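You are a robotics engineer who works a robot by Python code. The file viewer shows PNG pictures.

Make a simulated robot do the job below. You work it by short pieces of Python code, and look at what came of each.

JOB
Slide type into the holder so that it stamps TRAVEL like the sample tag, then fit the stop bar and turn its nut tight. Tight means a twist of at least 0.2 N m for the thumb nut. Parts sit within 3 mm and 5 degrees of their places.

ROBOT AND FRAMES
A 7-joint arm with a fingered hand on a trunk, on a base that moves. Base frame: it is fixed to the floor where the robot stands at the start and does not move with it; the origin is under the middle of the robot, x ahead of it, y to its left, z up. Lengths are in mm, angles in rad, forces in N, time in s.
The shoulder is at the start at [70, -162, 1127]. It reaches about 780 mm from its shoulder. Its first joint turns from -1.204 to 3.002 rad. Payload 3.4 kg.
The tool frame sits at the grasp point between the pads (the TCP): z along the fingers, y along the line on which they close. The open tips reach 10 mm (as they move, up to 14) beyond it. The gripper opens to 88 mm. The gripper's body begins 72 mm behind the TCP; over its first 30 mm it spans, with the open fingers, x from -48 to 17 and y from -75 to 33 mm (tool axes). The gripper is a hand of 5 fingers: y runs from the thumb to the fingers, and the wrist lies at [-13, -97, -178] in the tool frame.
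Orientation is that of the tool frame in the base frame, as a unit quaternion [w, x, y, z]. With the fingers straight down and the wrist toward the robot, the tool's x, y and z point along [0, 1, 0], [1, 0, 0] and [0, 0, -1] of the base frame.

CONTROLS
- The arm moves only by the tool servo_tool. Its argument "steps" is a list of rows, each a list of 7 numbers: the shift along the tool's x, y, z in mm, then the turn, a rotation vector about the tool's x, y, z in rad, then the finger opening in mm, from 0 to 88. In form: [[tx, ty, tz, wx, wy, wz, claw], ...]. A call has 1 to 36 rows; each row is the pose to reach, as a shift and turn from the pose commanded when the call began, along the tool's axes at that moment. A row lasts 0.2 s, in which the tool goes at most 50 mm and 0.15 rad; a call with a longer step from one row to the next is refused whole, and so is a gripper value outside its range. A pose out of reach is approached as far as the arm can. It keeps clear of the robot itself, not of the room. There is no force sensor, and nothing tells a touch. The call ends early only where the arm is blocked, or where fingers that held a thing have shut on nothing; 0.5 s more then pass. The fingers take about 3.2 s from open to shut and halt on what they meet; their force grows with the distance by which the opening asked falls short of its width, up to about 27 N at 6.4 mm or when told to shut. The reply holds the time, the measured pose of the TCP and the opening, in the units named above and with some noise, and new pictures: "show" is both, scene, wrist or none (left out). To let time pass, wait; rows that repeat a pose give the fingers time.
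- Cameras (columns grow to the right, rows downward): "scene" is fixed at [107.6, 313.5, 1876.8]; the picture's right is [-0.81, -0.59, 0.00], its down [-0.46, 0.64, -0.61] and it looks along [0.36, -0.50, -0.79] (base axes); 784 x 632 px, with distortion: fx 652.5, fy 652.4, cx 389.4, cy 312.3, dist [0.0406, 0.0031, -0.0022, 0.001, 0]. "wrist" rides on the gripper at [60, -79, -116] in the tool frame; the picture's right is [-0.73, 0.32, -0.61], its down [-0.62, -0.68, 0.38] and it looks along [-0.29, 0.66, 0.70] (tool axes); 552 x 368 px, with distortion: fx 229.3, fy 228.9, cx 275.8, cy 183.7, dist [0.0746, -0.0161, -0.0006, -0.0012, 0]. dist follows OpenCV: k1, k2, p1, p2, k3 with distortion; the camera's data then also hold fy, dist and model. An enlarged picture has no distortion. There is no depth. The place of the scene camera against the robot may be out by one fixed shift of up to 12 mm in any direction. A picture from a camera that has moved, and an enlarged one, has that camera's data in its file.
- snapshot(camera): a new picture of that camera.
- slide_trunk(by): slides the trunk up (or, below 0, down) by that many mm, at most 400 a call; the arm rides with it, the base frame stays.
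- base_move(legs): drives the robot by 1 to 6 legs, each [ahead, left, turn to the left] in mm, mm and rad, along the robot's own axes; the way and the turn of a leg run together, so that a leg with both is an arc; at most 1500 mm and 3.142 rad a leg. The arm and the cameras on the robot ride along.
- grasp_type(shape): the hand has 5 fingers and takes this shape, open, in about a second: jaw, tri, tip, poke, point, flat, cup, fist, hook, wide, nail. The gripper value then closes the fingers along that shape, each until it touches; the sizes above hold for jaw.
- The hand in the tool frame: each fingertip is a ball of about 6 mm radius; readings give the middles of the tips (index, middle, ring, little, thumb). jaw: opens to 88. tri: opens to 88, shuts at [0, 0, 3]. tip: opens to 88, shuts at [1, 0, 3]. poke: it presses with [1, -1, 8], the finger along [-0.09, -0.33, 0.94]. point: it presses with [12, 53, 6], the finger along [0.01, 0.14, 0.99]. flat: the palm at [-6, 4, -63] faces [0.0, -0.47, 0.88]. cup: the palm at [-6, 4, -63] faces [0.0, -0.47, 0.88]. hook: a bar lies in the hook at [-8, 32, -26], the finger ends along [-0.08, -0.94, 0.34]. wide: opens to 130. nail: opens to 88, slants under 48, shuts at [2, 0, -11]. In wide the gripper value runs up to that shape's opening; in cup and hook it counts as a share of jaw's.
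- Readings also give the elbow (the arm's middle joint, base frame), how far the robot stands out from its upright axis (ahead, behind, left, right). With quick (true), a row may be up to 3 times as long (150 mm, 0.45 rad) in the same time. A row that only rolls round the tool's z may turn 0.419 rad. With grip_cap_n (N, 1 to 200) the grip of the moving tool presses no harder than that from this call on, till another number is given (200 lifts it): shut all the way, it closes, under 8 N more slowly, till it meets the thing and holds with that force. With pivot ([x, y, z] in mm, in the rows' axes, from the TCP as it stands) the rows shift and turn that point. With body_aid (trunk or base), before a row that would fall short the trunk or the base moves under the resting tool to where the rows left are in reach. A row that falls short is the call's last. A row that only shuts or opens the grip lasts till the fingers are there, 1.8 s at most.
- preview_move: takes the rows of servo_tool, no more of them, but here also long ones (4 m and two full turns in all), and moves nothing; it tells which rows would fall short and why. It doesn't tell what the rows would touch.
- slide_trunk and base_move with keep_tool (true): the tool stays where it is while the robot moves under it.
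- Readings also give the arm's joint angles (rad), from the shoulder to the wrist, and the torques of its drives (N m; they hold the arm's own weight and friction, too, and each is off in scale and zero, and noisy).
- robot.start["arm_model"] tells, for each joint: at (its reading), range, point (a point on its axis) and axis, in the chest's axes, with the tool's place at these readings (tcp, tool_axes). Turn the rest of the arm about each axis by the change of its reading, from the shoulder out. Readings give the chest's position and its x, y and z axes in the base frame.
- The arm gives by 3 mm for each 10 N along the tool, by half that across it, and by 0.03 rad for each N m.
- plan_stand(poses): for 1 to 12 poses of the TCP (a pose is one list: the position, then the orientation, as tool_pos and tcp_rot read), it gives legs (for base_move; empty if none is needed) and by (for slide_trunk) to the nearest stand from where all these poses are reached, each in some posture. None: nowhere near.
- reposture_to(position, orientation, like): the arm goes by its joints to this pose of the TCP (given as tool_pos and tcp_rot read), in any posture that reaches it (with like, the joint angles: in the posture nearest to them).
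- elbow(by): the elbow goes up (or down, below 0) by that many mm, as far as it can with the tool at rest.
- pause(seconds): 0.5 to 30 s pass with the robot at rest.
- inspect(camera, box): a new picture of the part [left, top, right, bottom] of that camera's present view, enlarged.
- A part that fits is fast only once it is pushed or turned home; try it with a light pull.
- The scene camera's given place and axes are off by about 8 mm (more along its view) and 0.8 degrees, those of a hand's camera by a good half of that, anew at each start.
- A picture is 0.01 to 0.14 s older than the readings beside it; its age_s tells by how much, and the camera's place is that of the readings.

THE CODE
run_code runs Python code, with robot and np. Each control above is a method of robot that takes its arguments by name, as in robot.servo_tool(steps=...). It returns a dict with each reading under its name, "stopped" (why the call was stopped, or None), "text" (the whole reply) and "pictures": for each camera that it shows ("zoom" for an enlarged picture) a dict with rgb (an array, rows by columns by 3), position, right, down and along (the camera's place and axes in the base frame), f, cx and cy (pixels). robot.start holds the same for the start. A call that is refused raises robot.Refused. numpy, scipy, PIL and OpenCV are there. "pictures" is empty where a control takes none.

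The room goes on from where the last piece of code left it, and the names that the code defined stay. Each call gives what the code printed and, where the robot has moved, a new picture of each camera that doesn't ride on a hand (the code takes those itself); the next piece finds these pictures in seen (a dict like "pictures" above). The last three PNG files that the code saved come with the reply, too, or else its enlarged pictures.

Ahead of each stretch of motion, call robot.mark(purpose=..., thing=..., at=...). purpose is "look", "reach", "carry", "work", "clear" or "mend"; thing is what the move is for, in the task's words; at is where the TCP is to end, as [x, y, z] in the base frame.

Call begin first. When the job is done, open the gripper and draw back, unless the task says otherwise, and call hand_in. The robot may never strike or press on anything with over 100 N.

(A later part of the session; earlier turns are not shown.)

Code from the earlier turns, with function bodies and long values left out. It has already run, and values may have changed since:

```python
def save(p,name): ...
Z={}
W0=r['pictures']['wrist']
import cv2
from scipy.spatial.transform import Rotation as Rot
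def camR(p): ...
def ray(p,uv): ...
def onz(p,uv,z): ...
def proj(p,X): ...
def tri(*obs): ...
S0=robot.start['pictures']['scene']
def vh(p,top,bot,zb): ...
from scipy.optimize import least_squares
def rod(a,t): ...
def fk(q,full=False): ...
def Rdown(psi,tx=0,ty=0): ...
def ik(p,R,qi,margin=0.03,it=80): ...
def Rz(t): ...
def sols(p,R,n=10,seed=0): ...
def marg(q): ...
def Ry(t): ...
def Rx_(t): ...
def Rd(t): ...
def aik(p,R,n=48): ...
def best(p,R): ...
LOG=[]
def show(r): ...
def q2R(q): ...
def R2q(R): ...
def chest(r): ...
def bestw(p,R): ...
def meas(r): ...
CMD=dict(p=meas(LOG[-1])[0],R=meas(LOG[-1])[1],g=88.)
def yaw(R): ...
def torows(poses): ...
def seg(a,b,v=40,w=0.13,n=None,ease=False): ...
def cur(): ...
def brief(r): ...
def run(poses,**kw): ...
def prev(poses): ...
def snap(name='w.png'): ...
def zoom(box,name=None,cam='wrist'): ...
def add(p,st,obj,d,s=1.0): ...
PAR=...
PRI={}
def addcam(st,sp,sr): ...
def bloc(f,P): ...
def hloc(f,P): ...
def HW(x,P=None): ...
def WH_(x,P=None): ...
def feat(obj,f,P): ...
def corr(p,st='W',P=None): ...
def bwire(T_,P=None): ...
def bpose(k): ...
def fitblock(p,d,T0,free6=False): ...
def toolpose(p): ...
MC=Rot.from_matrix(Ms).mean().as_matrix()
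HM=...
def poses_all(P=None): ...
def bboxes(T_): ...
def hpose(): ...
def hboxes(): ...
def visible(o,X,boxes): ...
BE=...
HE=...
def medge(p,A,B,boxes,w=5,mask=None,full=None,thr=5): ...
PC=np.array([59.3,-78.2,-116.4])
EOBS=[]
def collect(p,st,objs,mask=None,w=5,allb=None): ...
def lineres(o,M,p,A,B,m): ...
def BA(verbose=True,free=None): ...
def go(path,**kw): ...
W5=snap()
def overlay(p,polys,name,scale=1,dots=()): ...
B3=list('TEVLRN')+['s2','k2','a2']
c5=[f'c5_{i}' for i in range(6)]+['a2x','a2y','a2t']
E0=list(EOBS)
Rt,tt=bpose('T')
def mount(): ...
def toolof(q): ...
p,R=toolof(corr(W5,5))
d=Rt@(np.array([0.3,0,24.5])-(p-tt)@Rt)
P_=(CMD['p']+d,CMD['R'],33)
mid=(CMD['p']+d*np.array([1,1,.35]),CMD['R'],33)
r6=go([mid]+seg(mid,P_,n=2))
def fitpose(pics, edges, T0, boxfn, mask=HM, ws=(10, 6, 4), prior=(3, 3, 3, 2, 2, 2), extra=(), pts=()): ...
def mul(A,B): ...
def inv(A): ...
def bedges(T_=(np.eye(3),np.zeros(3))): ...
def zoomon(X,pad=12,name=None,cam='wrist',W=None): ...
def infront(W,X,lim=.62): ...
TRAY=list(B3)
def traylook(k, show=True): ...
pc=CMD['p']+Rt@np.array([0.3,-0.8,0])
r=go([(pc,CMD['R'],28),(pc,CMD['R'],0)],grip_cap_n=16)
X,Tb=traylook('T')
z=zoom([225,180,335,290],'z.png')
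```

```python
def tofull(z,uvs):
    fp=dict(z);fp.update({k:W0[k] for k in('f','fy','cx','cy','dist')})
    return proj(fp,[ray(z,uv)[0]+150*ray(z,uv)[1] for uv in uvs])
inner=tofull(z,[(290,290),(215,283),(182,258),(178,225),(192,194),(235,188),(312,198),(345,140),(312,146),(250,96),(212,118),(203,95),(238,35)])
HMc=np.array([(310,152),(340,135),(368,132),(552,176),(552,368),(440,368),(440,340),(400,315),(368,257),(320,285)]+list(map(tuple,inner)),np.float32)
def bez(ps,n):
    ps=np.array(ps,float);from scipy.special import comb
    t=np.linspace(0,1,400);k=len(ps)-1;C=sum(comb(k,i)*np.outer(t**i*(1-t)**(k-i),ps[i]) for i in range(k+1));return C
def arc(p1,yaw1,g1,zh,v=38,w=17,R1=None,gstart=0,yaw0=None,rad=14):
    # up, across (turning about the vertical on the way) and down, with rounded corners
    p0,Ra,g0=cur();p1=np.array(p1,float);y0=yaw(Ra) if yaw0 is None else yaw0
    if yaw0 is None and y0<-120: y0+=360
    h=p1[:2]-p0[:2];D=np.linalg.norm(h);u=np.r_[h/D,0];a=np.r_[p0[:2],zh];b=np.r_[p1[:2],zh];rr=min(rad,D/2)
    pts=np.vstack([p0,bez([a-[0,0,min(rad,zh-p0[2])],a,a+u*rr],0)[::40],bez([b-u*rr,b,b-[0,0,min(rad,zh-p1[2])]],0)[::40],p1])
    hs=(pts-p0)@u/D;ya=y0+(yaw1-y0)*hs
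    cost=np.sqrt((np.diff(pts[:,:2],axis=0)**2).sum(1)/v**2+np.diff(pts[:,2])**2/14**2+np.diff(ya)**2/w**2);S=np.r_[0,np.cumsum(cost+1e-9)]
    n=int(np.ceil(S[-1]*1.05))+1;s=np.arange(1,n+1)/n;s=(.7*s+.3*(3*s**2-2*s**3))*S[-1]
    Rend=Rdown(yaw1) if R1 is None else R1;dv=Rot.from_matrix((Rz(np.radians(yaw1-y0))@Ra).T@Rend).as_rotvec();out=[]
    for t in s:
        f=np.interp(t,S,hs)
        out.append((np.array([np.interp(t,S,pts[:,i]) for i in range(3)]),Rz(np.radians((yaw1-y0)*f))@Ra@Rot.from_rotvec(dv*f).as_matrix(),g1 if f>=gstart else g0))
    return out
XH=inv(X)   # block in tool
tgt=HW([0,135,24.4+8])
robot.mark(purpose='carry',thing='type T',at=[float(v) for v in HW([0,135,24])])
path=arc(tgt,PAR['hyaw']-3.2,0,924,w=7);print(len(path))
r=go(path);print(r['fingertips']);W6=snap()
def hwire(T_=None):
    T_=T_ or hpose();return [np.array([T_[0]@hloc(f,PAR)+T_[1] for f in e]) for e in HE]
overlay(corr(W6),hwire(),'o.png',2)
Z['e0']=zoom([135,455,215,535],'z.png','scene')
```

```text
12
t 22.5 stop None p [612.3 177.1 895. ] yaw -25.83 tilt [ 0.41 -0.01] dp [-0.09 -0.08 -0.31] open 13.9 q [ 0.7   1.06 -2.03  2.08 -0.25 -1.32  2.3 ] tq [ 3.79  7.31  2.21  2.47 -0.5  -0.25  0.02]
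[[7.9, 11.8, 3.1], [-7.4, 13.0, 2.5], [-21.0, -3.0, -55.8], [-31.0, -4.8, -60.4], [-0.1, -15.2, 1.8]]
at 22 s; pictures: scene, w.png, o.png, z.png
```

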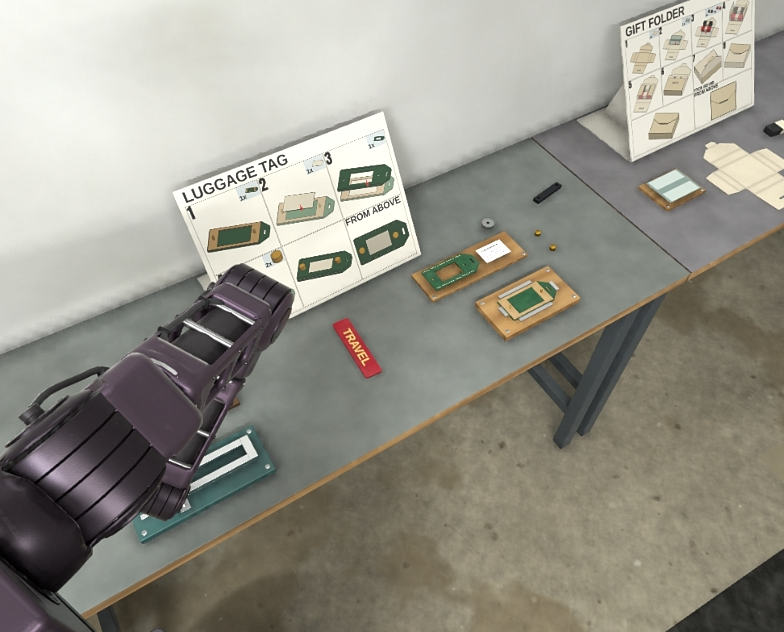

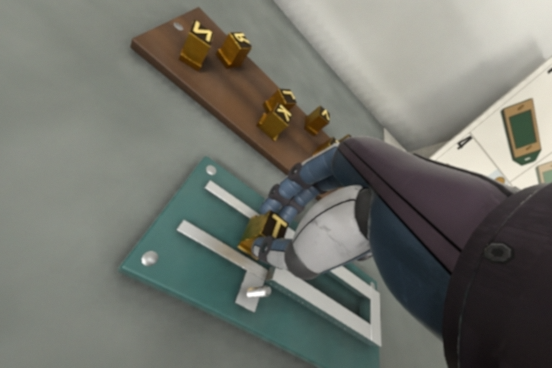

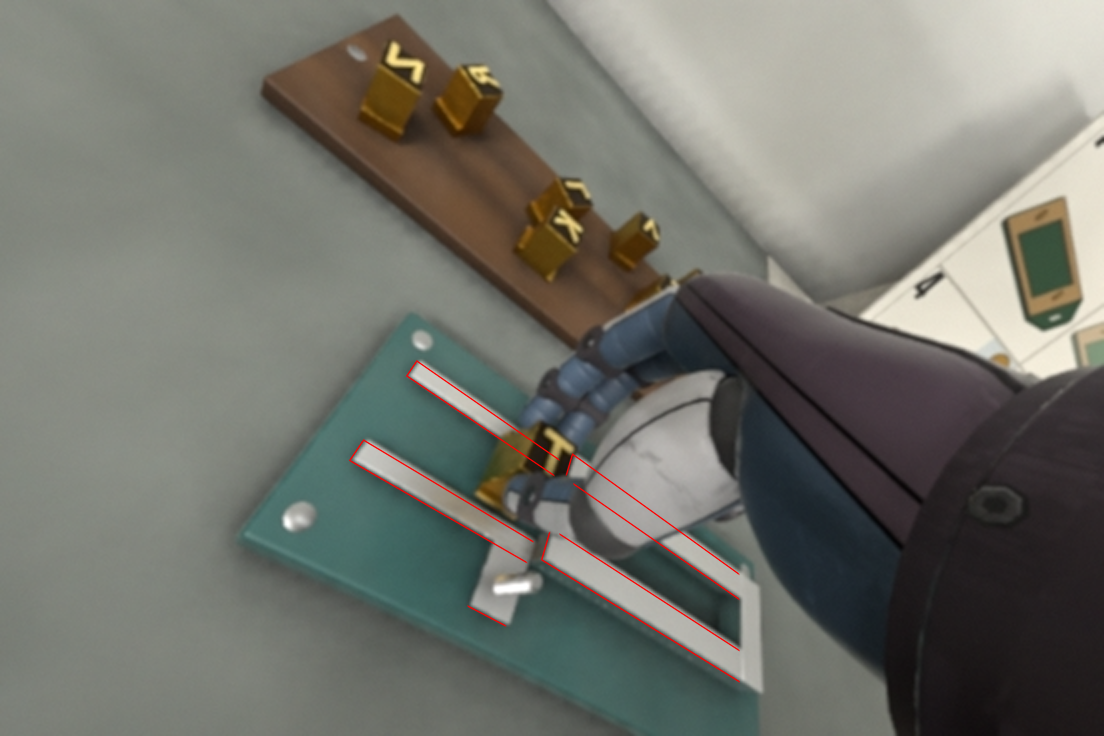

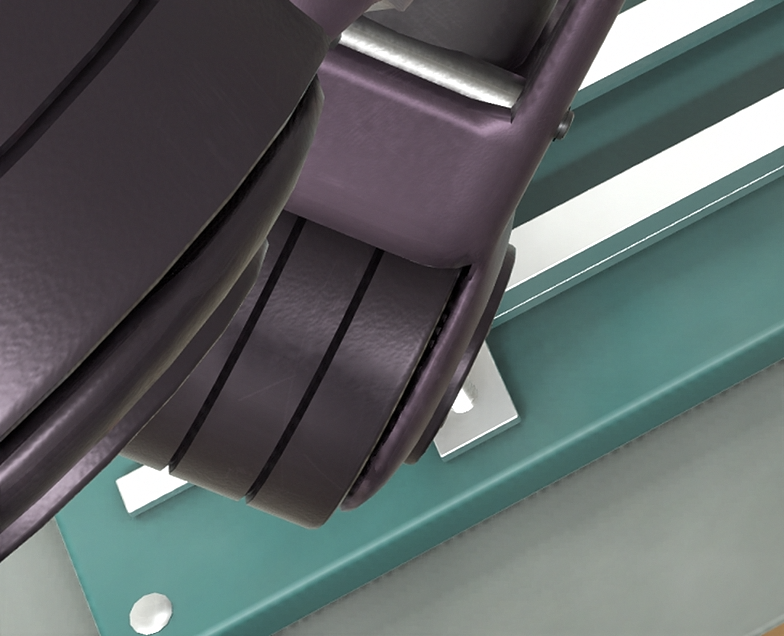

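```python
Z['e1']=zoom([170,172,295,268],'e1.png');Z['e2']=zoom([222,240,320,320],'e2.png');Z['e3']=zoom([295,250,395,355],'e3.png');Z['e4']=zoom([170,12,262,80]);Z['e5']=zoom([250,80,340,148]);Z['e6']=zoom([225,195,305,275])
```

```text
at 22 s; pictures: e1.png, e2.png, e3.png
```

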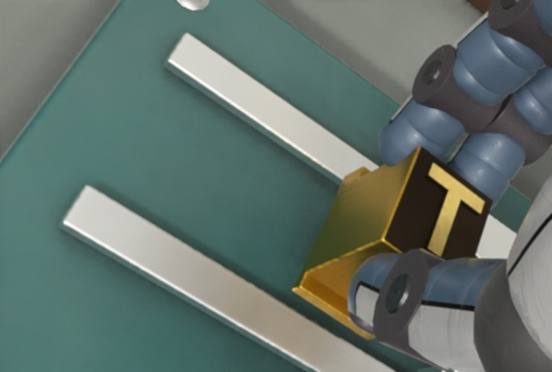

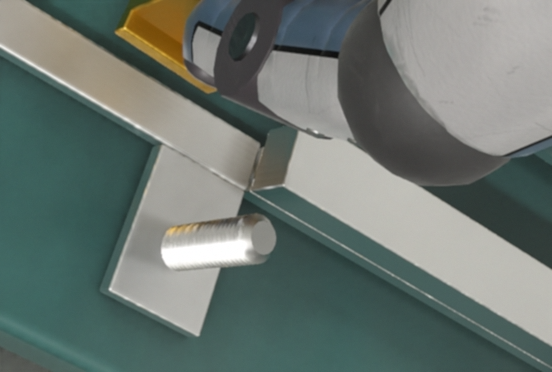

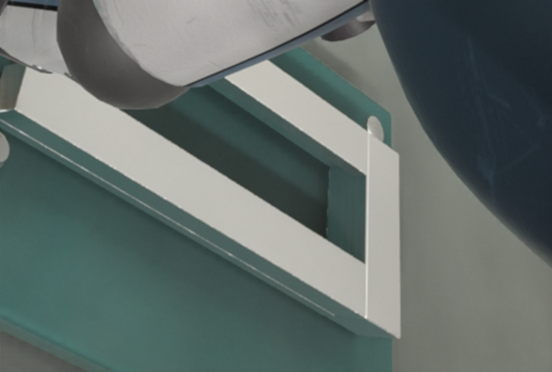

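```python
_hloc=hloc
def hloc(f,P):
    if f.endswith('@0'): x=_hloc(f[:-2],P).astype(float);x[2]=0;return x
    return _hloc(f,P)
HE+=[('endN_in','endF_in')]
addcam(6,.9,.1)
for st in(2,3,4,5):
    for i in range(3): PRI[f'c{st}_{i}']=(0,.9)
PRI['cW_2']=(-6.5,2)
add(Z['e1'],6,'H',dict(railF_end_in=(168,62),railF_end_out=(188,32),railN_end_in=(88,185),railN_end_out=(63,223)))
add(Z['e2'],6,'H',dict(stud=(263,237),pad1=(108,288),pad1b=(100,291),pad2=(199,336),lipN_out=(285,185)),.7)
add(Z['e3'],6,'H',{'endF_in':(366,175),'endN_in':(366,263),'endN_out':(366,318),'endF_out':(368,132)})
c6=[f'c6_{i}' for i in range(6)];BA(False,c6)
E0=list(EOBS)
for w in(6,4):
    EOBS[:]=E0+sum([collect(Z[n],6,['H'],HM,w) for n in('e1','e2','e3')],[])+sum([collect(Z[n],6,['N','R','L','k2','V'],HM,w) for n in('e4','e5')],[]);BA(w==4)
def hedges(): return [(hloc(a,PAR),hloc(b,PAR)) for a,b in HE]
TRAY.remove('T')
q=corr(Z['e6'],6);p,R=toolof(q)
Tb=fitpose([q],bedges(),mul((R,p),XH),bboxes,mask=HMc,ws=(7,4,4),prior=(1,1,1,2,2,2))
print('in hand',mul(inv((R,p)),Tb)[1],XH[1])
Y=mul(inv(hpose()),Tb);print('block in holder',Y[1],Rot.from_matrix(Y[0]).as_rotvec(degrees=True))
overlay(q,bwire(Tb)+hwire(),'o.png',2)
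```

```text
pts med 0.497780604558064 edges 416 [0.39 1.38] tips [-0.44  0.25 -0.46 -0.37 -0.44  0.57  0.27  0.15  0.76 -0.93  0.82 -0.52]
pts med 0.510095184982355 edges 482 [0.38 1.35] tips [-0.48  0.37 -0.61 -0.3  -0.47  0.6   0.13  0.12  0.74 -0.93  0.69 -0.58]
pts med 0.5139231477750769 edges 482 [0.38 1.34] tips [-0.48  0.37 -0.61 -0.3  -0.47  0.6   0.13  0.12  0.74 -0.93  0.69 -0.58]
zt=888.14±1.36, bh=26.98±0.11, bl=19.59±0.08, bw=17.51±0.06, fs=25.72±0.11, ft=6.53±0.06, fb=2.47±0.07, hx=560.18±0.89, hy=53.17±1.08, hyaw=-22.39±0.20, zf=864.94±1.42, rin=14.28±0.06, rout=21.99±0.08, rh=2.56±0.28, rend=182.12±0.66, cl=110.06±0.42, lh=11.75±0.29, lin=10.51±0.05, lc=11.95±0.25, lcb=105.67±0.47, sa=-34.00±0.22, sb=118.50±0.49, sh=23.89±0.48, pa=29.93±0.20, pb=118.52±0.48, ph=15.96±0.58, pada=-42.96±0.16, padb1=126.27±0.48, padb2=110.50±0.44, Tx=699.53±0.94, Ty=0.33±1.18, Tt=-41.98±0.27, Ex=755.00±1.01, Ey=32.26±1.19, Et=-7.83±0.27, Ax=704.88±0.94, Ay=64.38±1.08, At=-84.75±0.29, Vx=775.15±1.06, Vy=84.88±1.14, Vt=167.55±0.25, Lx=766.36±1.09, Ly=145.41±1.08, Lt=122.05±0.25, Sx=734.98±1.00, Sy=104.60±1.06, St=-34.03±0.30, Kx=733.75±1.05, Ky=157.89±1.03, Kt=67.36±0.34, Rx=804.31±1.25, Ry=204.36±1.13, Rt=137.41±0.25, Nx=775.86±1.25, Ny=241.16±1.10, Nt=175.91±0.23, cS_0=10.08±2.38, cS_1=4.87±1.79, cS_2=3.49±3.68, cS_3=-0.28±0.06, cS_4=0.64±0.13, cS_5=-0.56±0.16, cW_0=-0.69±0.53, cW_1=-1.81±0.61, cW_2=-7.35±1.57, cW_3=0.03±0.13, cW_4=0.20±0.09, cW_5=-0.11±0.14, c0_0=0.21±1.46, c0_1=-0.77±1.47, c0_2=-0.15±1.69, c0_3=0.11±0.13, c0_4=-0.13±0.13, c0_5=0.08±0.08, c2_0=0.51±0.49, c2_1=0.41±0.55, c2_2=0.77±0.45, c2_3=-0.05±0.06, c2_4=-0.03±0.06, c2_5=-0.10±0.05, c3_0=-0.08±0.44, c3_1=-0.04±0.44, c3_2=-0.43±0.43, c3_3=-0.01±0.06, c3_4=0.02±0.06, c3_5=-0.03±0.05, k2x=734.99±1.04, k2y=153.94±1.03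, k2t=67.42±0.29, s2x=731.64±0.97, s2y=73.21±1.09, s2t=-33.96±0.27, c4_0=0.10±0.45, c4_1=0.31±0.46, c4_2=-0.33±0.41, c4_3=-0.01±0.06, c4_4=0.03±0.06, c4_5=0.06±0.05, c5_0=-0.09±0.55, c5_1=-0.58±0.62, c5_2=-0.02±0.52, c5_3=-0.01±0.07, c5_4=0.05±0.08, c5_5=0.03±0.06, a2x=692.54±0.92, a2y=37.00±1.11, a2t=-87.70±0.30, sca=-0.00±1.00, scb1=-0.00±1.00, scb2=0.00±1.00, sch=-0.00±1.00, c6_0=-0.54±0.53, c6_1=0.29±0.52, c6_2=-0.20±0.46, c6_3=0.05±0.06, c6_4=-0.02±0.06, c6_5=0.02±0.05
  fit n 9 med 0.26 p90 1.91 x [-0.6   0.72  0.76  0.3  -0.02 -1.48] sd [0.25 0.2  0.41 0.31 0.33 0.38]
in hand [-0.57 -0.86 23.63] [-1.33 -0.22 24.4 ]
block in holder [  0.08 132.92   6.33] [ 0.46 -0.29 -1.61]
at 22 s; pictures: o.png
```

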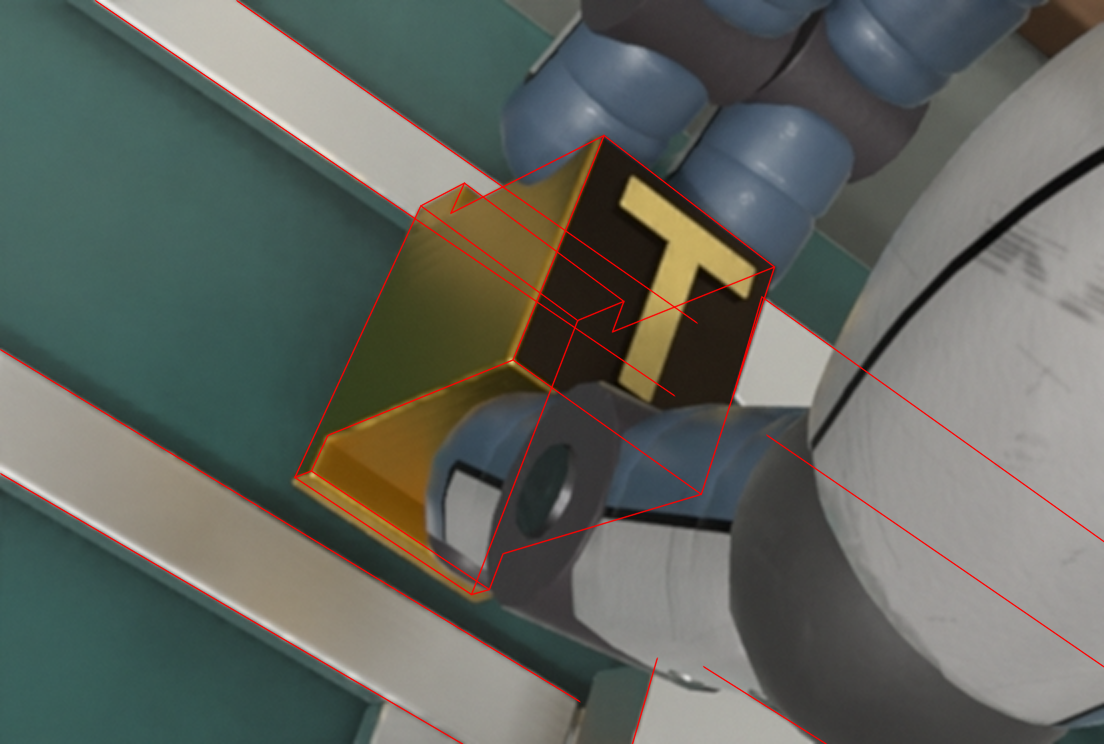

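```python
XH=mul(inv((R,p)),Tb)
PLACED=[]
def hbx(T_):
    return [(T_,lo,hi) for _,lo,hi in hboxes()]+sum([bboxes(mul(T_,(np.eye(3),np.array([0,b,0.])))) for b in PLACED],[])
def holderpics(W):
    pics=[]
    for b0,b1 in[(0,60),(55,125),(115,184)]:
        X=np.array([x for x in HW([[a,b,z] for a in(-25,0,25) for b in np.linspace(b0,b1,4) for z in(0,12)]) if infront(W,x,.55)])
        if len(X)>4:
            z=zoomon(X,8,W=W)
            if z is not None: pics.append(z)
    return pics
def holderlook(block=True,name='o.png',scale=1):
    global XH
    W=corr(snap(None));p,R=toolof(W);ex=[]
    if block:
        q=corr(zoom([215,190,315,285]))
        Tb=fitpose([q],bedges(),mul((R,p),XH),bboxes,mask=HMc,ws=(7,4,3),prior=(.4,.4,.3,1.5,1.5,2));XH=mul(inv((R,p)),Tb);ex=bboxes(Tb)
    Th=fitpose(holderpics(W),hedges(),hpose(),hbx,ws=(10,5,3),prior=(2,2,2,.25,.25,.5),extra=ex)
    Xt=mul(inv(Th),(R,p));print('tool in holder',Xt[1],'yaw %.2f'%yaw(Xt[0]),'cmd',WH_(CMD['p']),'read',WH_(meas(LOG[-1])[0]))
    if not block: return Xt,Th
    Y=mul(inv(Th),Tb);print('in hand',XH[1],'block in holder',Y[1],Rot.from_matrix(Y[0]).as_rotvec(degrees=True))
    overlay(q,bwire(Tb)+hwire(Th),name,scale);return Y,Th
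def cmdfor(Y,pos,gain=1.,g=None):
    # commanded tool pose that takes the held part from Y (holder frame) to pos, upright
    Rh=hpose()[0];dR=Rh@Rot.from_rotvec(-gain*Rot.from_matrix(Y[0]).as_rotvec()).as_matrix()@Rh.T
    c=CMD['p']+CMD['R']@XH[1];R1=dR@CMD['R']
    return (c+Rh@(np.array(pos,float)-Y[1])-R1@XH[1],R1,CMD['g'] if g is None else g)
r=go([cmdfor(Y,[0,130,3],.7),cmdfor(Y,[0,127,.8],.7),cmdfor(Y,[0,124,-.2],.7)]);print(r['fingertips'])
Y,Th=holderlook(scale=2)
```

```text
t 23.4 stop None p [608.6 170.4 889.8] yaw -24.50 tilt [-0.16  0.03] dp [-0.44  1.32  1.03] open 14.2 q [ 0.69  1.07 -2.04  2.05 -0.26 -1.28  2.29] tq [ 2.74  7.85  1.06  1.44  0.16 -0.18 -0.11]
[[7.1, 13.0, 4.2], [-7.4, 13.0, 2.5], [-21.0, -3.0, -55.8], [-31.0, -4.8, -60.4], [0.6, -13.4, 2.0]]
  fit n 7 med 0.63 p90 1.55 x [-0.07  0.29 -0.07  0.57 -0.68 -0.24] sd [0.18 0.14 0.25 0.38 0.91 0.7 ]
  fit n 22 med 0.13 p90 0.31 x [ 0.93  1.04  0.46  0.05 -0.06  0.07] sd [0.15 0.12 0.29 0.14 0.2  0.08]
tool in holder [  0.29 126.94  24.28] yaw -2.07 cmd [  1.03 125.79  23.83] read [  0.12 126.84  24.86]
in hand [-0.15 -0.79 23.7 ] block in holder [ -0.59 126.8    0.59] [ 0.78 -0.43 -0.61]
at 23 s; pictures: scene, o.png
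```

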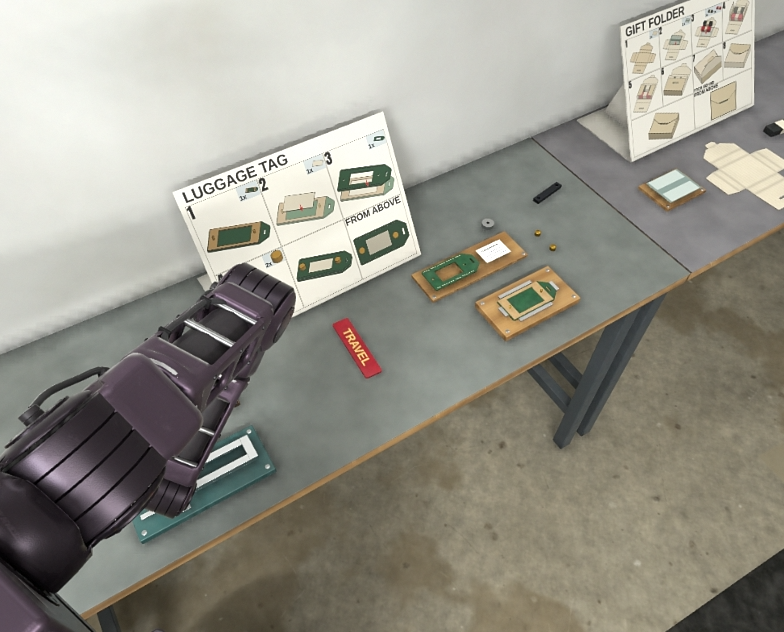

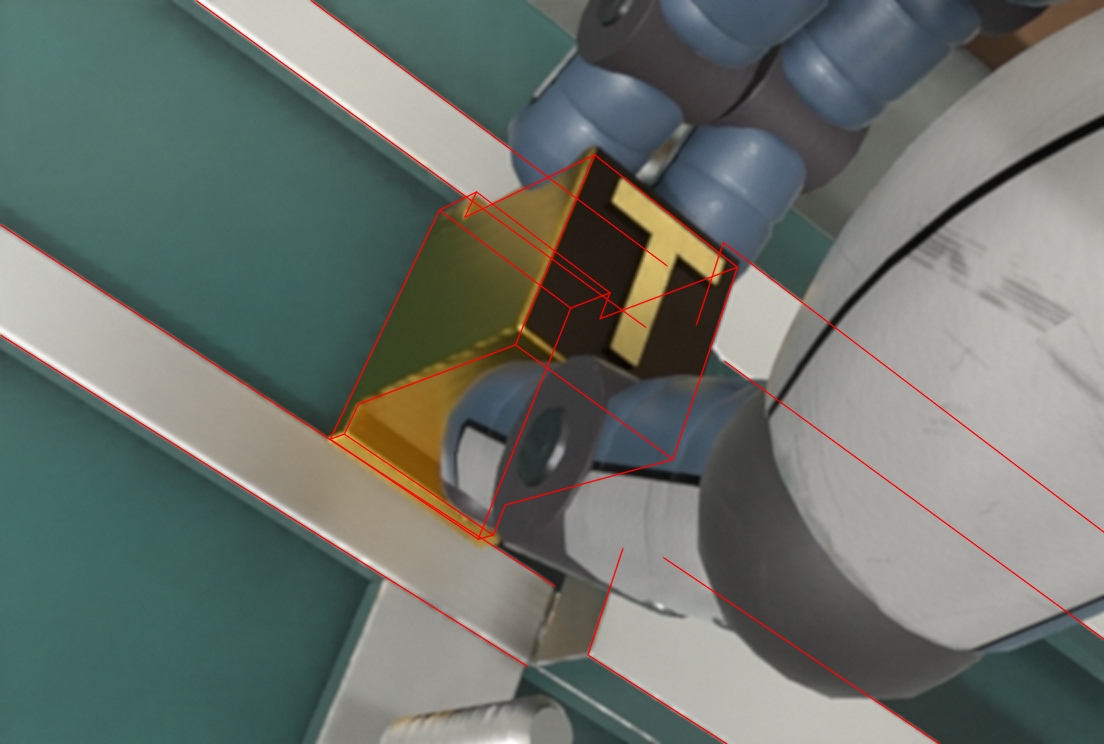

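```python
q=corr(zoom([228,205,300,266]));overlay(q,[],'o.png',2)
overlay(corr(Z['e6'],6),[],'o2.png',2)
```

```text
at 23 s; pictures: o.png, o2.png
```

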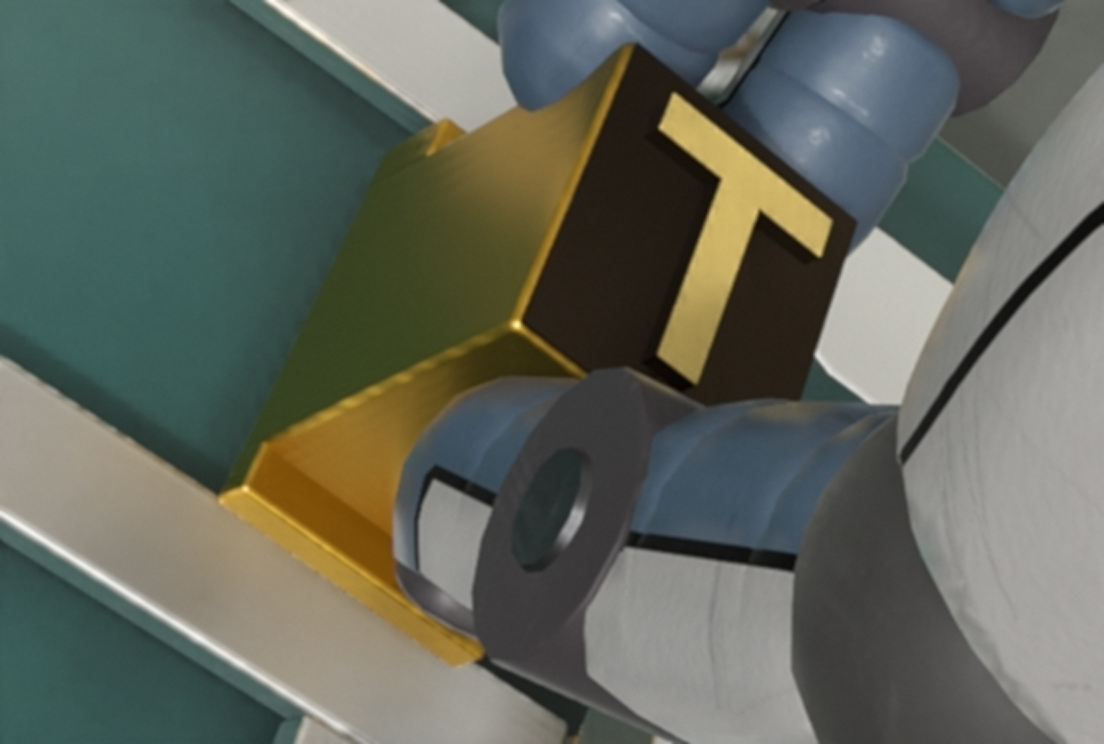

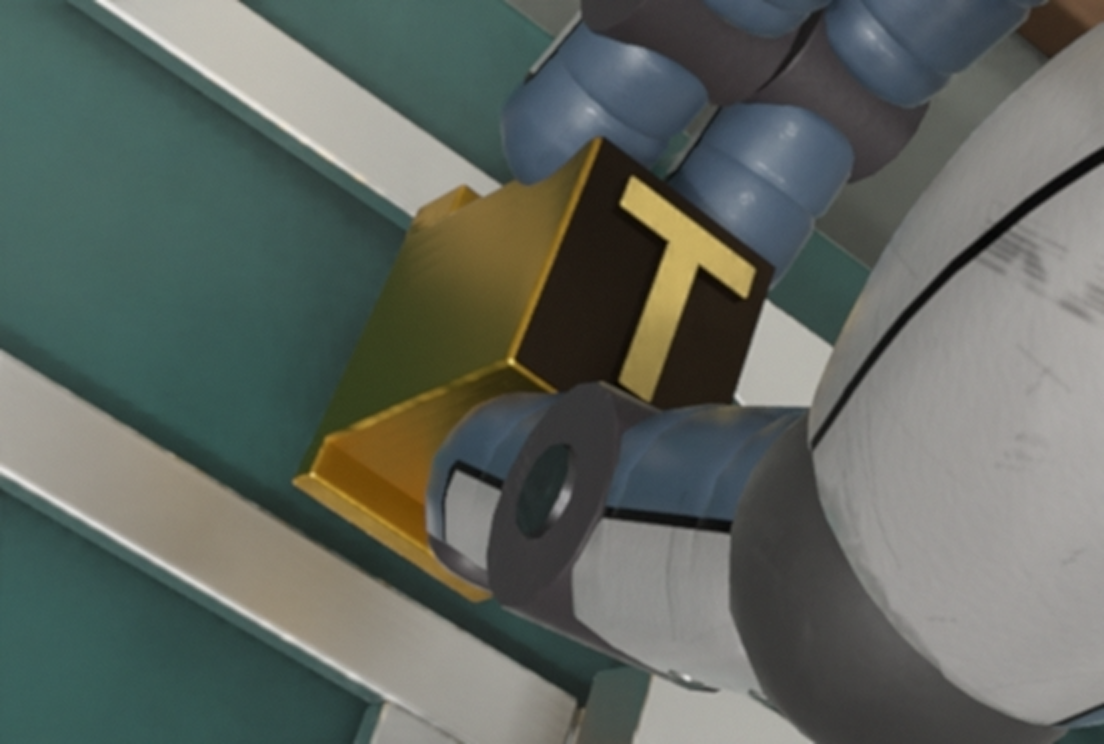

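```python
def ptsof(p,d,s=2): return [(p,bloc(f,PAR),(np.array(uv)+.5)/s-.5) for f,uv in d.items()]
p,R=toolof(q)
Tn=fitpose([q],bedges(),mul((R,p),XH),bboxes,ws=(0,),prior=(2,2,1,8,8,8),pts=ptsof(q,dict(TL=(630,41),TR=(859,222),BL=(516,325),BLft=(245,491),BLfb=(219,500),BRfb=(453,668),BRft=(485,658),TLft=(441,119),TLfb=(390,150),BLfi=(265,446))))
Yn=mul(inv(Th),Tn);print(Yn[1],Rot.from_matrix(Yn[0]).as_rotvec(degrees=True),mul(inv((R,p)),Tn)[1],[Yn[0]@bloc(f,PAR)+Yn[1] for f in('BLfb','BRfb','TLfb','TRfb')])
q6=corr(Z['e6'],6);p6,R6=toolof(q6)
To=fitpose([q6],bedges(),mul((R6,p6),XH),bboxes,ws=(0,),prior=(2,2,1,8,8,8),pts=ptsof(q6,dict(TL=(601,136),TR=(775,268),BL=(511,362),BLft=(311,474),BLfb=(292,483),BRfb=(474,602),TLft=(465,184),TLfb=(420,210),BLfi=(328,437))))
Yo=mul(inv(hpose()),To);print(Yo[1],Rot.from_matrix(Yo[0]).as_rotvec(degrees=True),mul(inv((R6,p6)),To)[1],[Yo[0]@bloc(f,PAR)+Yo[1] for f in('BLfb','BRfb','TLfb','TRfb')])
overlay(q,bwire(Tn)+hwire(Th),'o.png',2)
```

```text
fit n 0 med 0.74 p90 1.83 x [-0.77  0.64  1.67 -1.11  3.15 -1.39] sd [0.18 0.15 0.31 0.22 0.22 0.2 ]
[ -2.07 127.19   2.27] [-0.32  2.74 -1.98] [ 0.18 -2.29 22.02] [array([-14.61, 136.38,   2.83]), array([-15.21, 118.89,   2.94]), array([ 11.06, 135.49,   1.6 ]), array([ 10.46, 118.  ,   1.72])]
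  fit n 0 med 0.50 p90 1.10 x [-0.52 -0.08  0.73 -1.22  0.8   0.11] sd [0.24 0.2  0.41 0.28 0.28 0.27]
[ -0.54 132.99   6.98] [-0.18 -0.16 -1.75] [-0.53 -1.48 22.98] [array([-13.13, 142.13,   6.92]), array([-13.66, 124.63,   6.98]), array([ 12.58, 141.34,   6.99]), array([ 12.04, 123.84,   7.05])]
at 23 s; pictures: o.png
```

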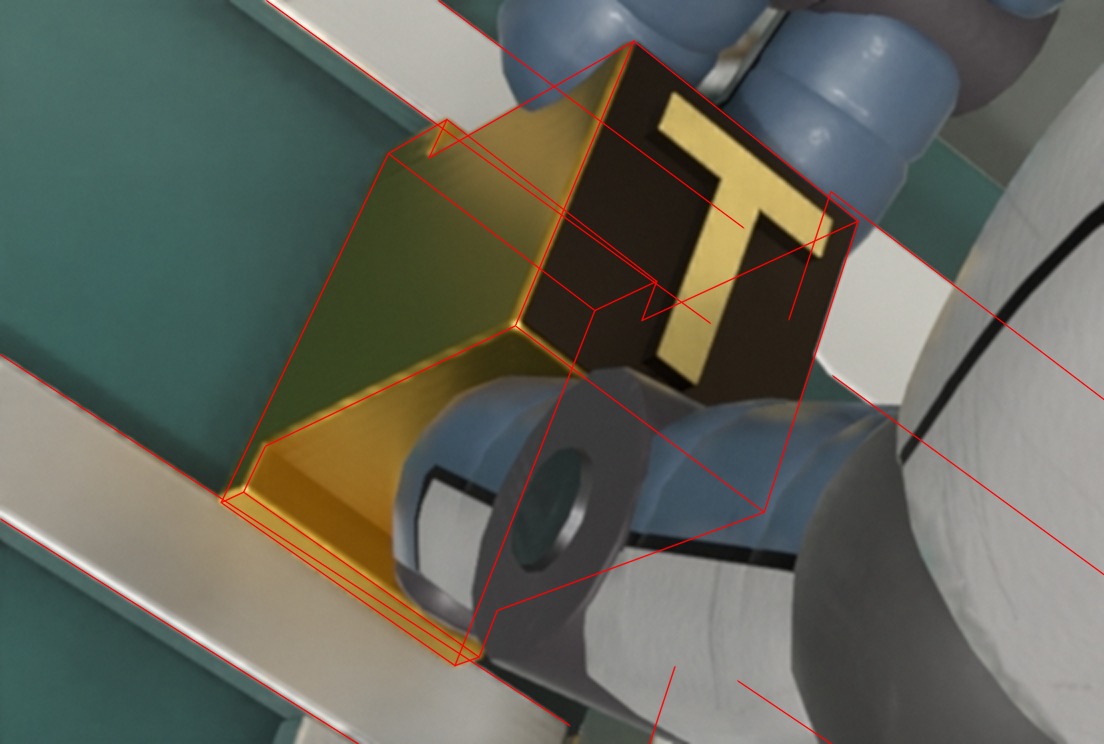

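```python
XH=mul(inv((R,p)),Tn)
BEH=[e for e in BE if e not in[('BLft','BRft')]]
def bedges(T_=(np.eye(3),np.zeros(3))): return [(T_[0]@bloc(a,PAR)+T_[1],T_[0]@bloc(b,PAR)+T_[1]) for a,b in BEH]
def holderlook(block=True,name='o.png',scale=1,prior=(1,1,.7,4,4,4)):
    global XH,LASTQ
    W=corr(snap(None));p,R=toolof(W);ex=[]
    if block:
        q=corr(zoom([220,198,310,274]));LASTQ=q
        Tb=fitpose([q],bedges(),mul((R,p),XH),bboxes,mask=HMc,ws=(14,9,5,3),prior=prior);XH=mul(inv((R,p)),Tb);ex=bboxes(Tb)
    Th=fitpose(holderpics(W),hedges(),hpose(),hbx,ws=(10,5,3),prior=(2,2,2,.25,.25,.5),extra=ex)
    Xt=mul(inv(Th),(R,p));print('tool in holder',Xt[1],'yaw %.2f'%yaw(Xt[0]),'cmd',WH_(CMD['p']),'read',WH_(meas(LOG[-1])[0]))
    if not block: return Xt,Th
    Y=mul(inv(Th),Tb);print('in hand',XH[1],'block in holder',Y[1],Rot.from_matrix(Y[0]).as_rotvec(degrees=True))
    overlay(q,bwire(Tb)+hwire(Th),name,scale);return Y,Th
R1=Rz(np.radians(1.5))@CMD['R']
robot.mark(purpose='mend',thing='type T',at=[float(v) for v in HW([2.5,125.5,22.4])])
r=go([(HW([2.2,126,25.3]),R1,0),(HW([2.8,126,24.5]),R1,0),(HW([2.5,125.5,22.4]),R1,0)]);print(r['fingertips'])
Y,Th=holderlook(scale=2)
```

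```text
t 24.3 stop None p [610.3 168.3 888.5] yaw -23.00 tilt [ 0.19 -0.29] dp [0.01 0.05 1.16] open 14.2 q [ 0.69  1.07 -2.04  2.04 -0.29 -1.26  2.29] tq [ 2.45  7.26  1.6   1.85 -0.25 -0.03  0.05]
[[7.1, 13.0, 4.2], [-7.4, 13.0, 2.5], [-21.0, -3.0, -55.8], [-31.0, -4.8, -60.4], [0.6, -13.4, 2.0]]
  fit n 8 med 0.75 p90 3.94 x [-0.21  0.19 -0.13  1.15 -1.3  -1.46] sd [0.29 0.23 0.47 0.43 0.37 0.39]
  fit n 22 med 0.11 p90 0.33 x [-0.17  0.67 -1.01  0.05 -0.06  0.1 ] sd [0.15 0.12 0.28 0.15 0.2  0.08]
tool in holder [  1.98 125.45  22.24] yaw -0.60 cmd [  2.5 125.5  22.4] read [  2.49 125.55  23.56]
in hand [ 0.67 -2.19 22.17] block in holder [ -0.14 126.03   0.07] [ 0.51  1.03 -1.99]
at 24 s; pictures: scene, o.png
```

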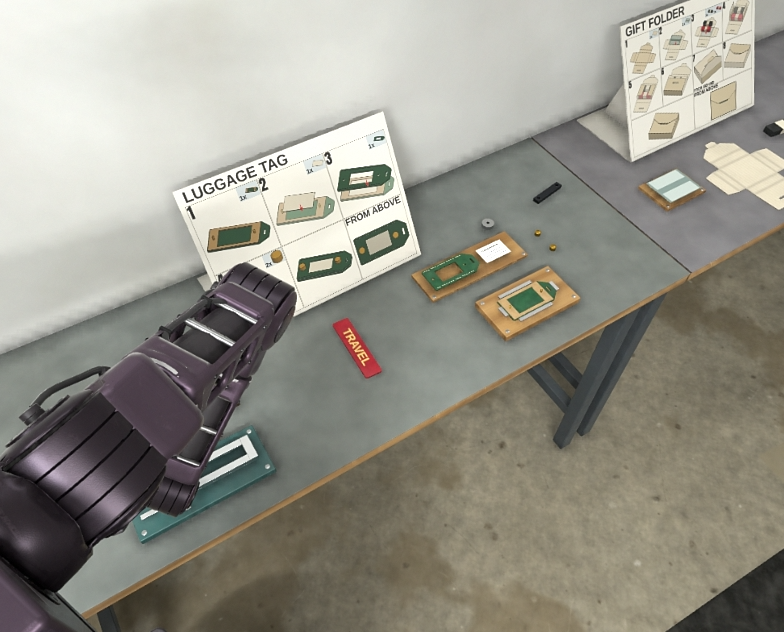

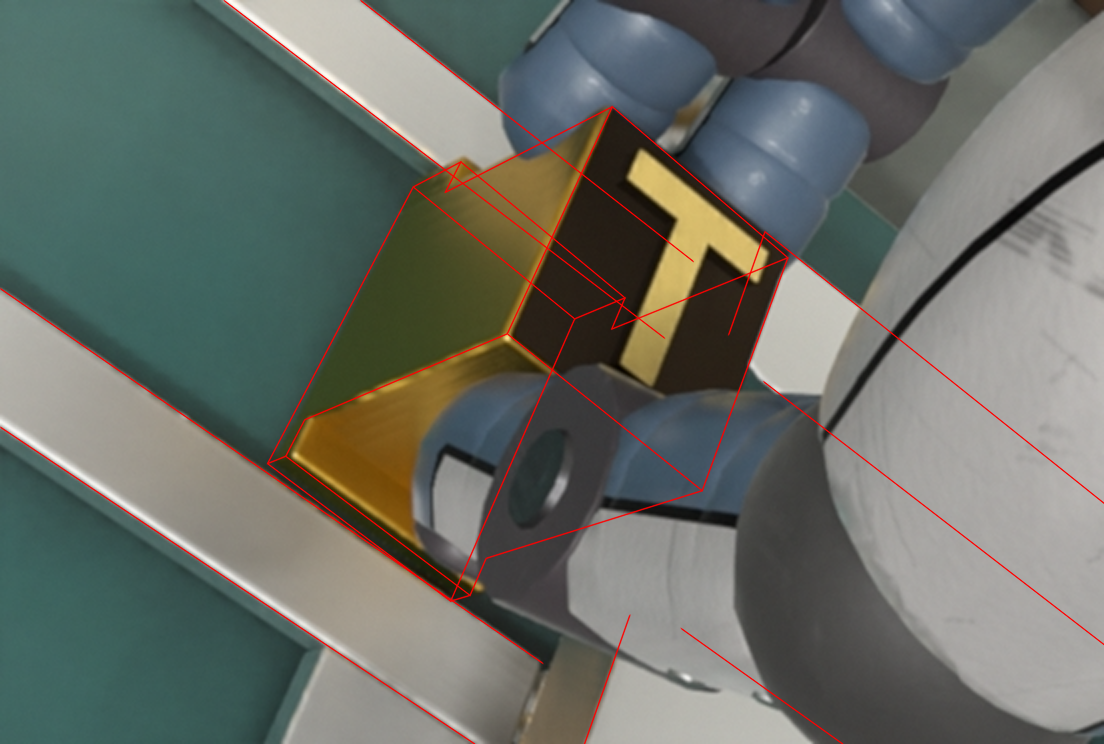

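```python
robot.mark(purpose='work',thing='type T',at=[float(v) for v in HW([2,8.5,22.4])])
r=go([(HW([2.2,b,22.4]),CMD['R'],0) for b in(122,119,116,113,109,104)]);print(r['fingertips'])
BEH=[e for e in BE if e not in[('BLfb','BRfb'),('TLfb','TRfb')]]
Y,Th=holderlook(scale=2)
```

```text
t 25.8 stop None p [600.8 148.9 886.1] yaw -23.00 tilt [ 0.13 -0.19] dp [-1.03  0.41 -1.24] open 14.1 q [ 0.68  1.13 -2.05  2.03 -0.33 -1.2   2.31] tq [ 1.96  8.27  1.11  1.33 -0.07 -0.21 -0.02]
[[7.9, 12.7, 3.6], [-7.4, 13.0, 2.5], [-21.0, -3.0, -55.8], [-31.0, -4.8, -60.4], [-0.1, -13.2, 2.3]]
  fit n 6 med 0.43 p90 3.22 x [-0.38 -0.48 -0.22  0.11  1.37  0.33] sd [0.41 0.25 0.49 0.38 0.54 0.46]
  fit n 23 med 0.16 p90 0.39 x [ 2.23  0.6   0.68 -0.03 -0.08 -0.02] sd [0.1  0.09 0.19 0.1  0.19 0.07]
tool in holder [  1.38 103.81  22.26] yaw -0.60 cmd [  2.2 104.   22.4] read [  1.09 103.99  21.16]
in hand [ 0.23 -2.95 22.38] block in holder [ -1.5  104.01  -0.12] [ 0.78  2.45 -1.66]
at 26 s; pictures: scene, o.png
```

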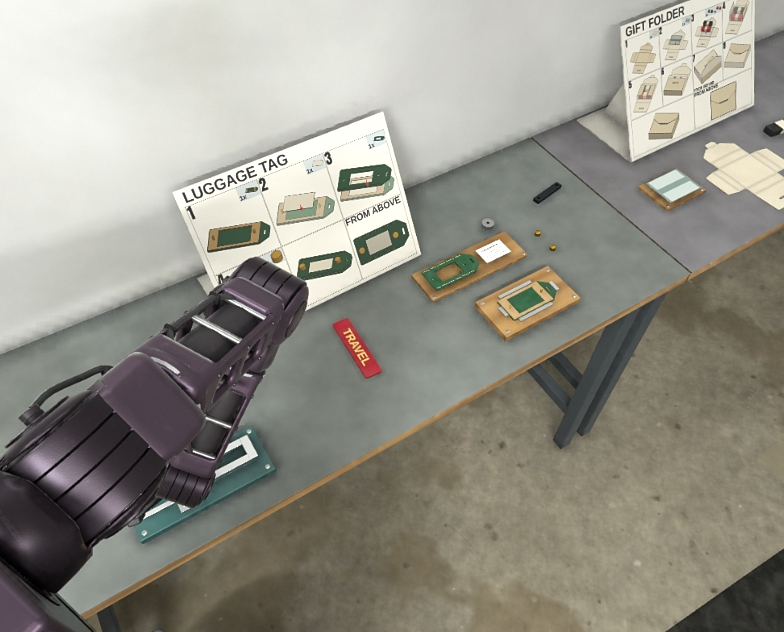

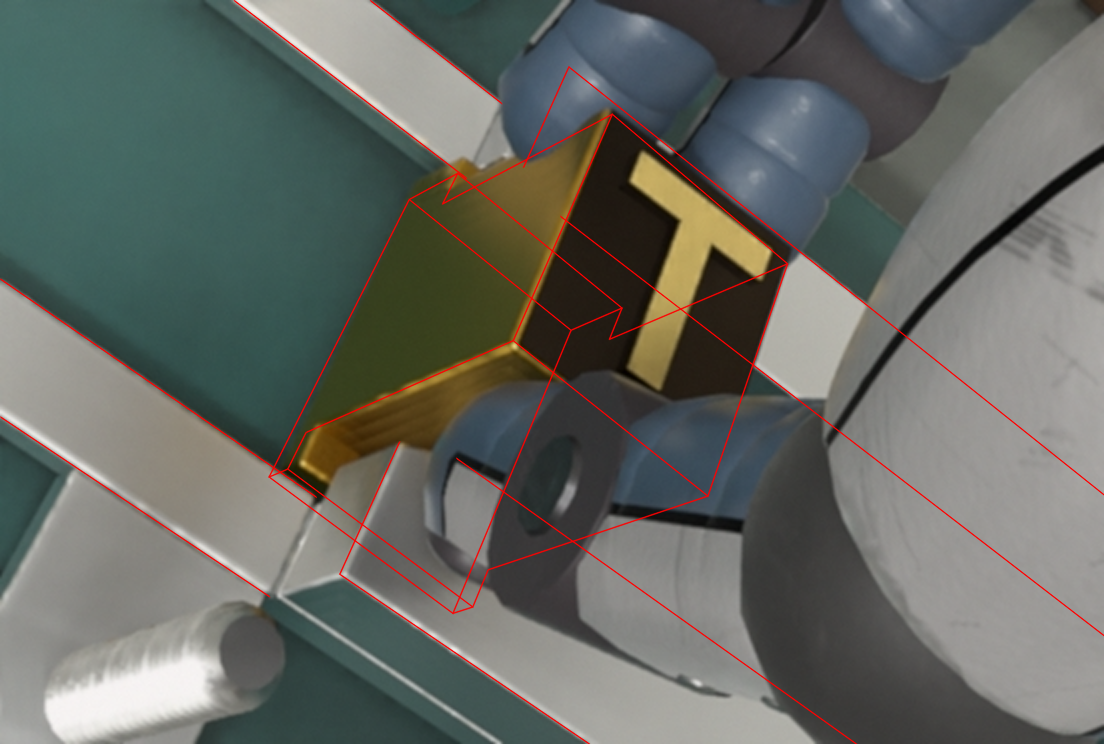

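```python
r=go([(HW([2.2,b,22.5]),CMD['R'],0) for b in(98,89,78,66,54,42,31,22,15,11,8)]);print(r['fingertips'])
Xt,Th=holderlook(False);q=corr(zoom([200,180,340,310]));overlay(q,hwire(Th)+bwire(mul(Th,(np.eye(3),np.array([0,8.76,0])))),'o.png',2)
```

```text
t 28.3 stop None p [566.   59.6 887.5] yaw -23.10 tilt [ 0.06 -0.1 ] dp [ 0.74 -0.12  0.06] open 14.2 q [ 0.62  1.33 -2.08  1.92 -0.55 -0.96  2.48] tq [ 1.19 12.4   1.19  0.1  -0.09 -0.77 -0.02]
[[7.9, 12.7, 3.6], [-7.4, 13.0, 2.5], [-21.0, -3.0, -55.8], [-31.0, -4.8, -60.4], [1.1, -15.2, 0.8]]
  fit n 27 med 0.23 p90 0.60 x [ 0.52  1.36  0.06  0.19 -0.16  0.02] sd [0.13 0.1  0.23 0.11 0.19 0.08]
tool in holder [ 1.85  7.85 23.43] yaw -0.56 cmd [ 2.2  8.  22.5] read [ 2.93  8.17 22.56]
at 28 s; pictures: scene, o.png
```

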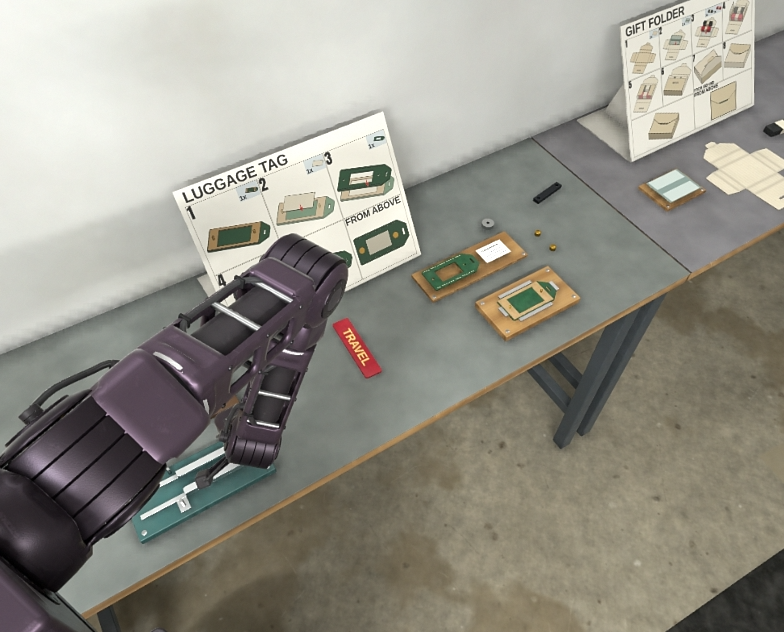

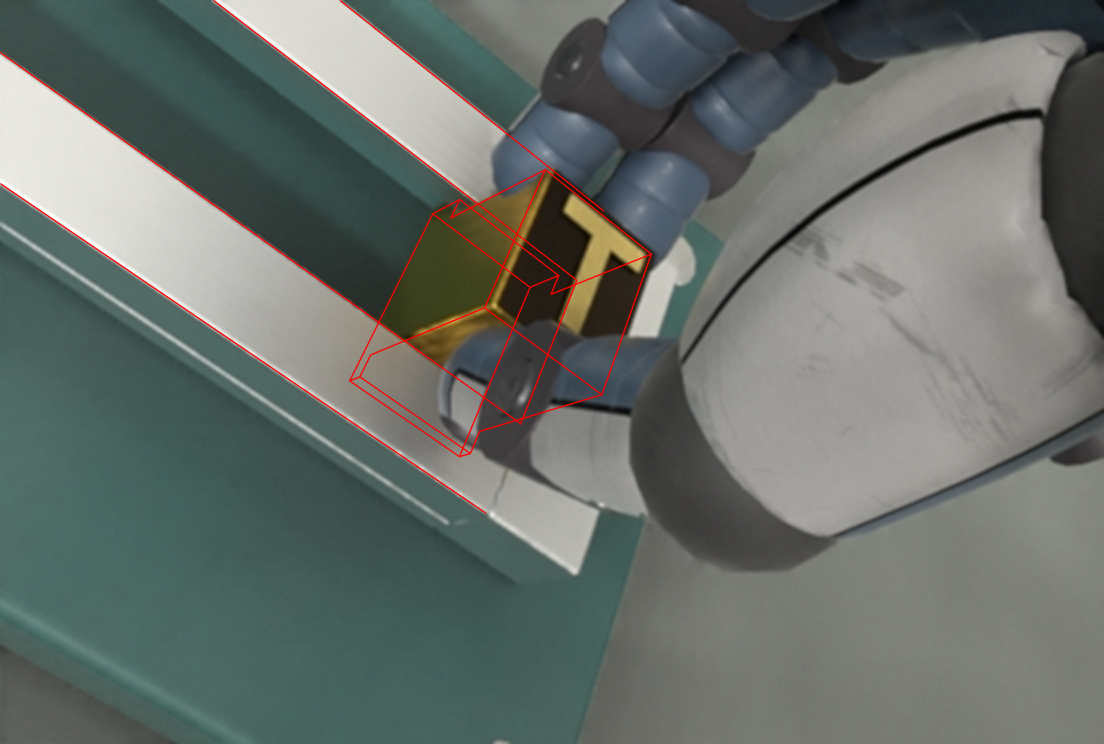

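```python
PLACED.append(8.76)
def clearance(k,flip,g,off=0.,z=23):
    Rb,tb=bpose(k);R=Rb@Rdown(180 if flip else 0);p=tb+[0,0,z]+R@np.array([0,off,0]);out={}
    for nm,x,s in(('th',0,-1),('ix',7,1),('mi',-7,1)):
        best_=(99,None)
        for t in(0,5,10,15):
            c=p+R@np.array([x,s*(g/2+(7 if s<0 else 6)+.57*t),3-.82*t]);rad=(6.8 if s<0 else 6)+.08*t
            for b in TRAY:
                if b==k: continue
                (Rq,tq),lo,hi=bboxes(bpose(b))[0];l=(c-tq)@Rq;d=np.linalg.norm(l-np.clip(l,lo,hi))-rad
                best_=min(best_,(round(float(d),1),b))
        out[nm]=best_
    return out
for k,f in(('R',1),('a2',0),('V',1),('E',0),('L',1)): print(k,clearance(k,f,30))
def above(k,z):
    return bpose(k)[1]+[0,0,z]
robot.mark(purpose='clear',thing='type T',at=[float(v) for v in CMD['p']+[0,0,25]])
pc=HW([1.2,8.3,23])
go([(pc,CMD['R'],30)]*3)
robot.mark(purpose='reach',thing='type R',at=[float(v) for v in above('R',23)])
r=go(arc(above('R',42),PAR['Rt']-180,30,918,w=7));print(r['fingertips'])
X,Tb=traylook('R');snap()
```

```text
R {'th': (0.7, 'N'), 'ix': (47.7, 'N'), 'mi': (47.5, 'L')}
a2 {'th': (20.1, 's2'), 'ix': (38.6, 'E'), 'mi': (52.4, 'E')}
V {'th': (7.0, 's2'), 'ix': (47.9, 's2'), 'mi': (38.1, 'E')}
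E {'th': (16.0, 'a2'), 'ix': (31.9, 'V'), 'mi': (45.8, 'V')}
L {'th': (2.1, 'k2'), 'ix': (25.5, 'V'), 'mi': (15.9, 'V')}
t 29.3 stop None p [564.   60.3 887.9] yaw -23.00 tilt [-0.06 -0.32] dp [-0.45 -0.08 -0.04] open 30.1 q [ 0.62  1.33 -2.08  1.92 -0.55 -0.96  2.47] tq [ 1.98  9.33  1.37  1.41 -0.3  -0.31  0.04]
t 32.3 stop None p [803.6 203.  905.2] yaw -42.36 tilt [0.47 0.08] dp [-0.71 -1.36  2.04] open 30.5 q [ 0.97  0.73 -1.84  1.61  0.34 -1.26  2.17] tq [ 7.27  3.21  4.08  1.34 -0.56 -0.28  0.06]
[[7.8, 20.1, 4.0], [-7.0, 21.7, 3.2], [-20.9, -5.2, -45.7], [-30.9, -7.3, -52.5], [0.0, -22.5, 2.3]]
['R', 'N', 's2', 'k2', 'a2']
  fit n 55 med 0.51 p90 2.05 x [ 0.13  0.59  1.04  0.06 -0.15 -0.15] sd [0.03 0.08 0.09 0.04 0.08 0.02]
  fit n 8 med 0.32 p90 1.10 x [ 0.02 -0.01 -0.01 -0.01 -0.02 -0.21] sd [0.09 0.07 0.1  0.1  0.1  0.34]
tool in R [ 0.58  0.83 42.92] yaw -179.38 tilt [-0.23 -0.22]
at 32 s; pictures: scene, o.png, w.png
```

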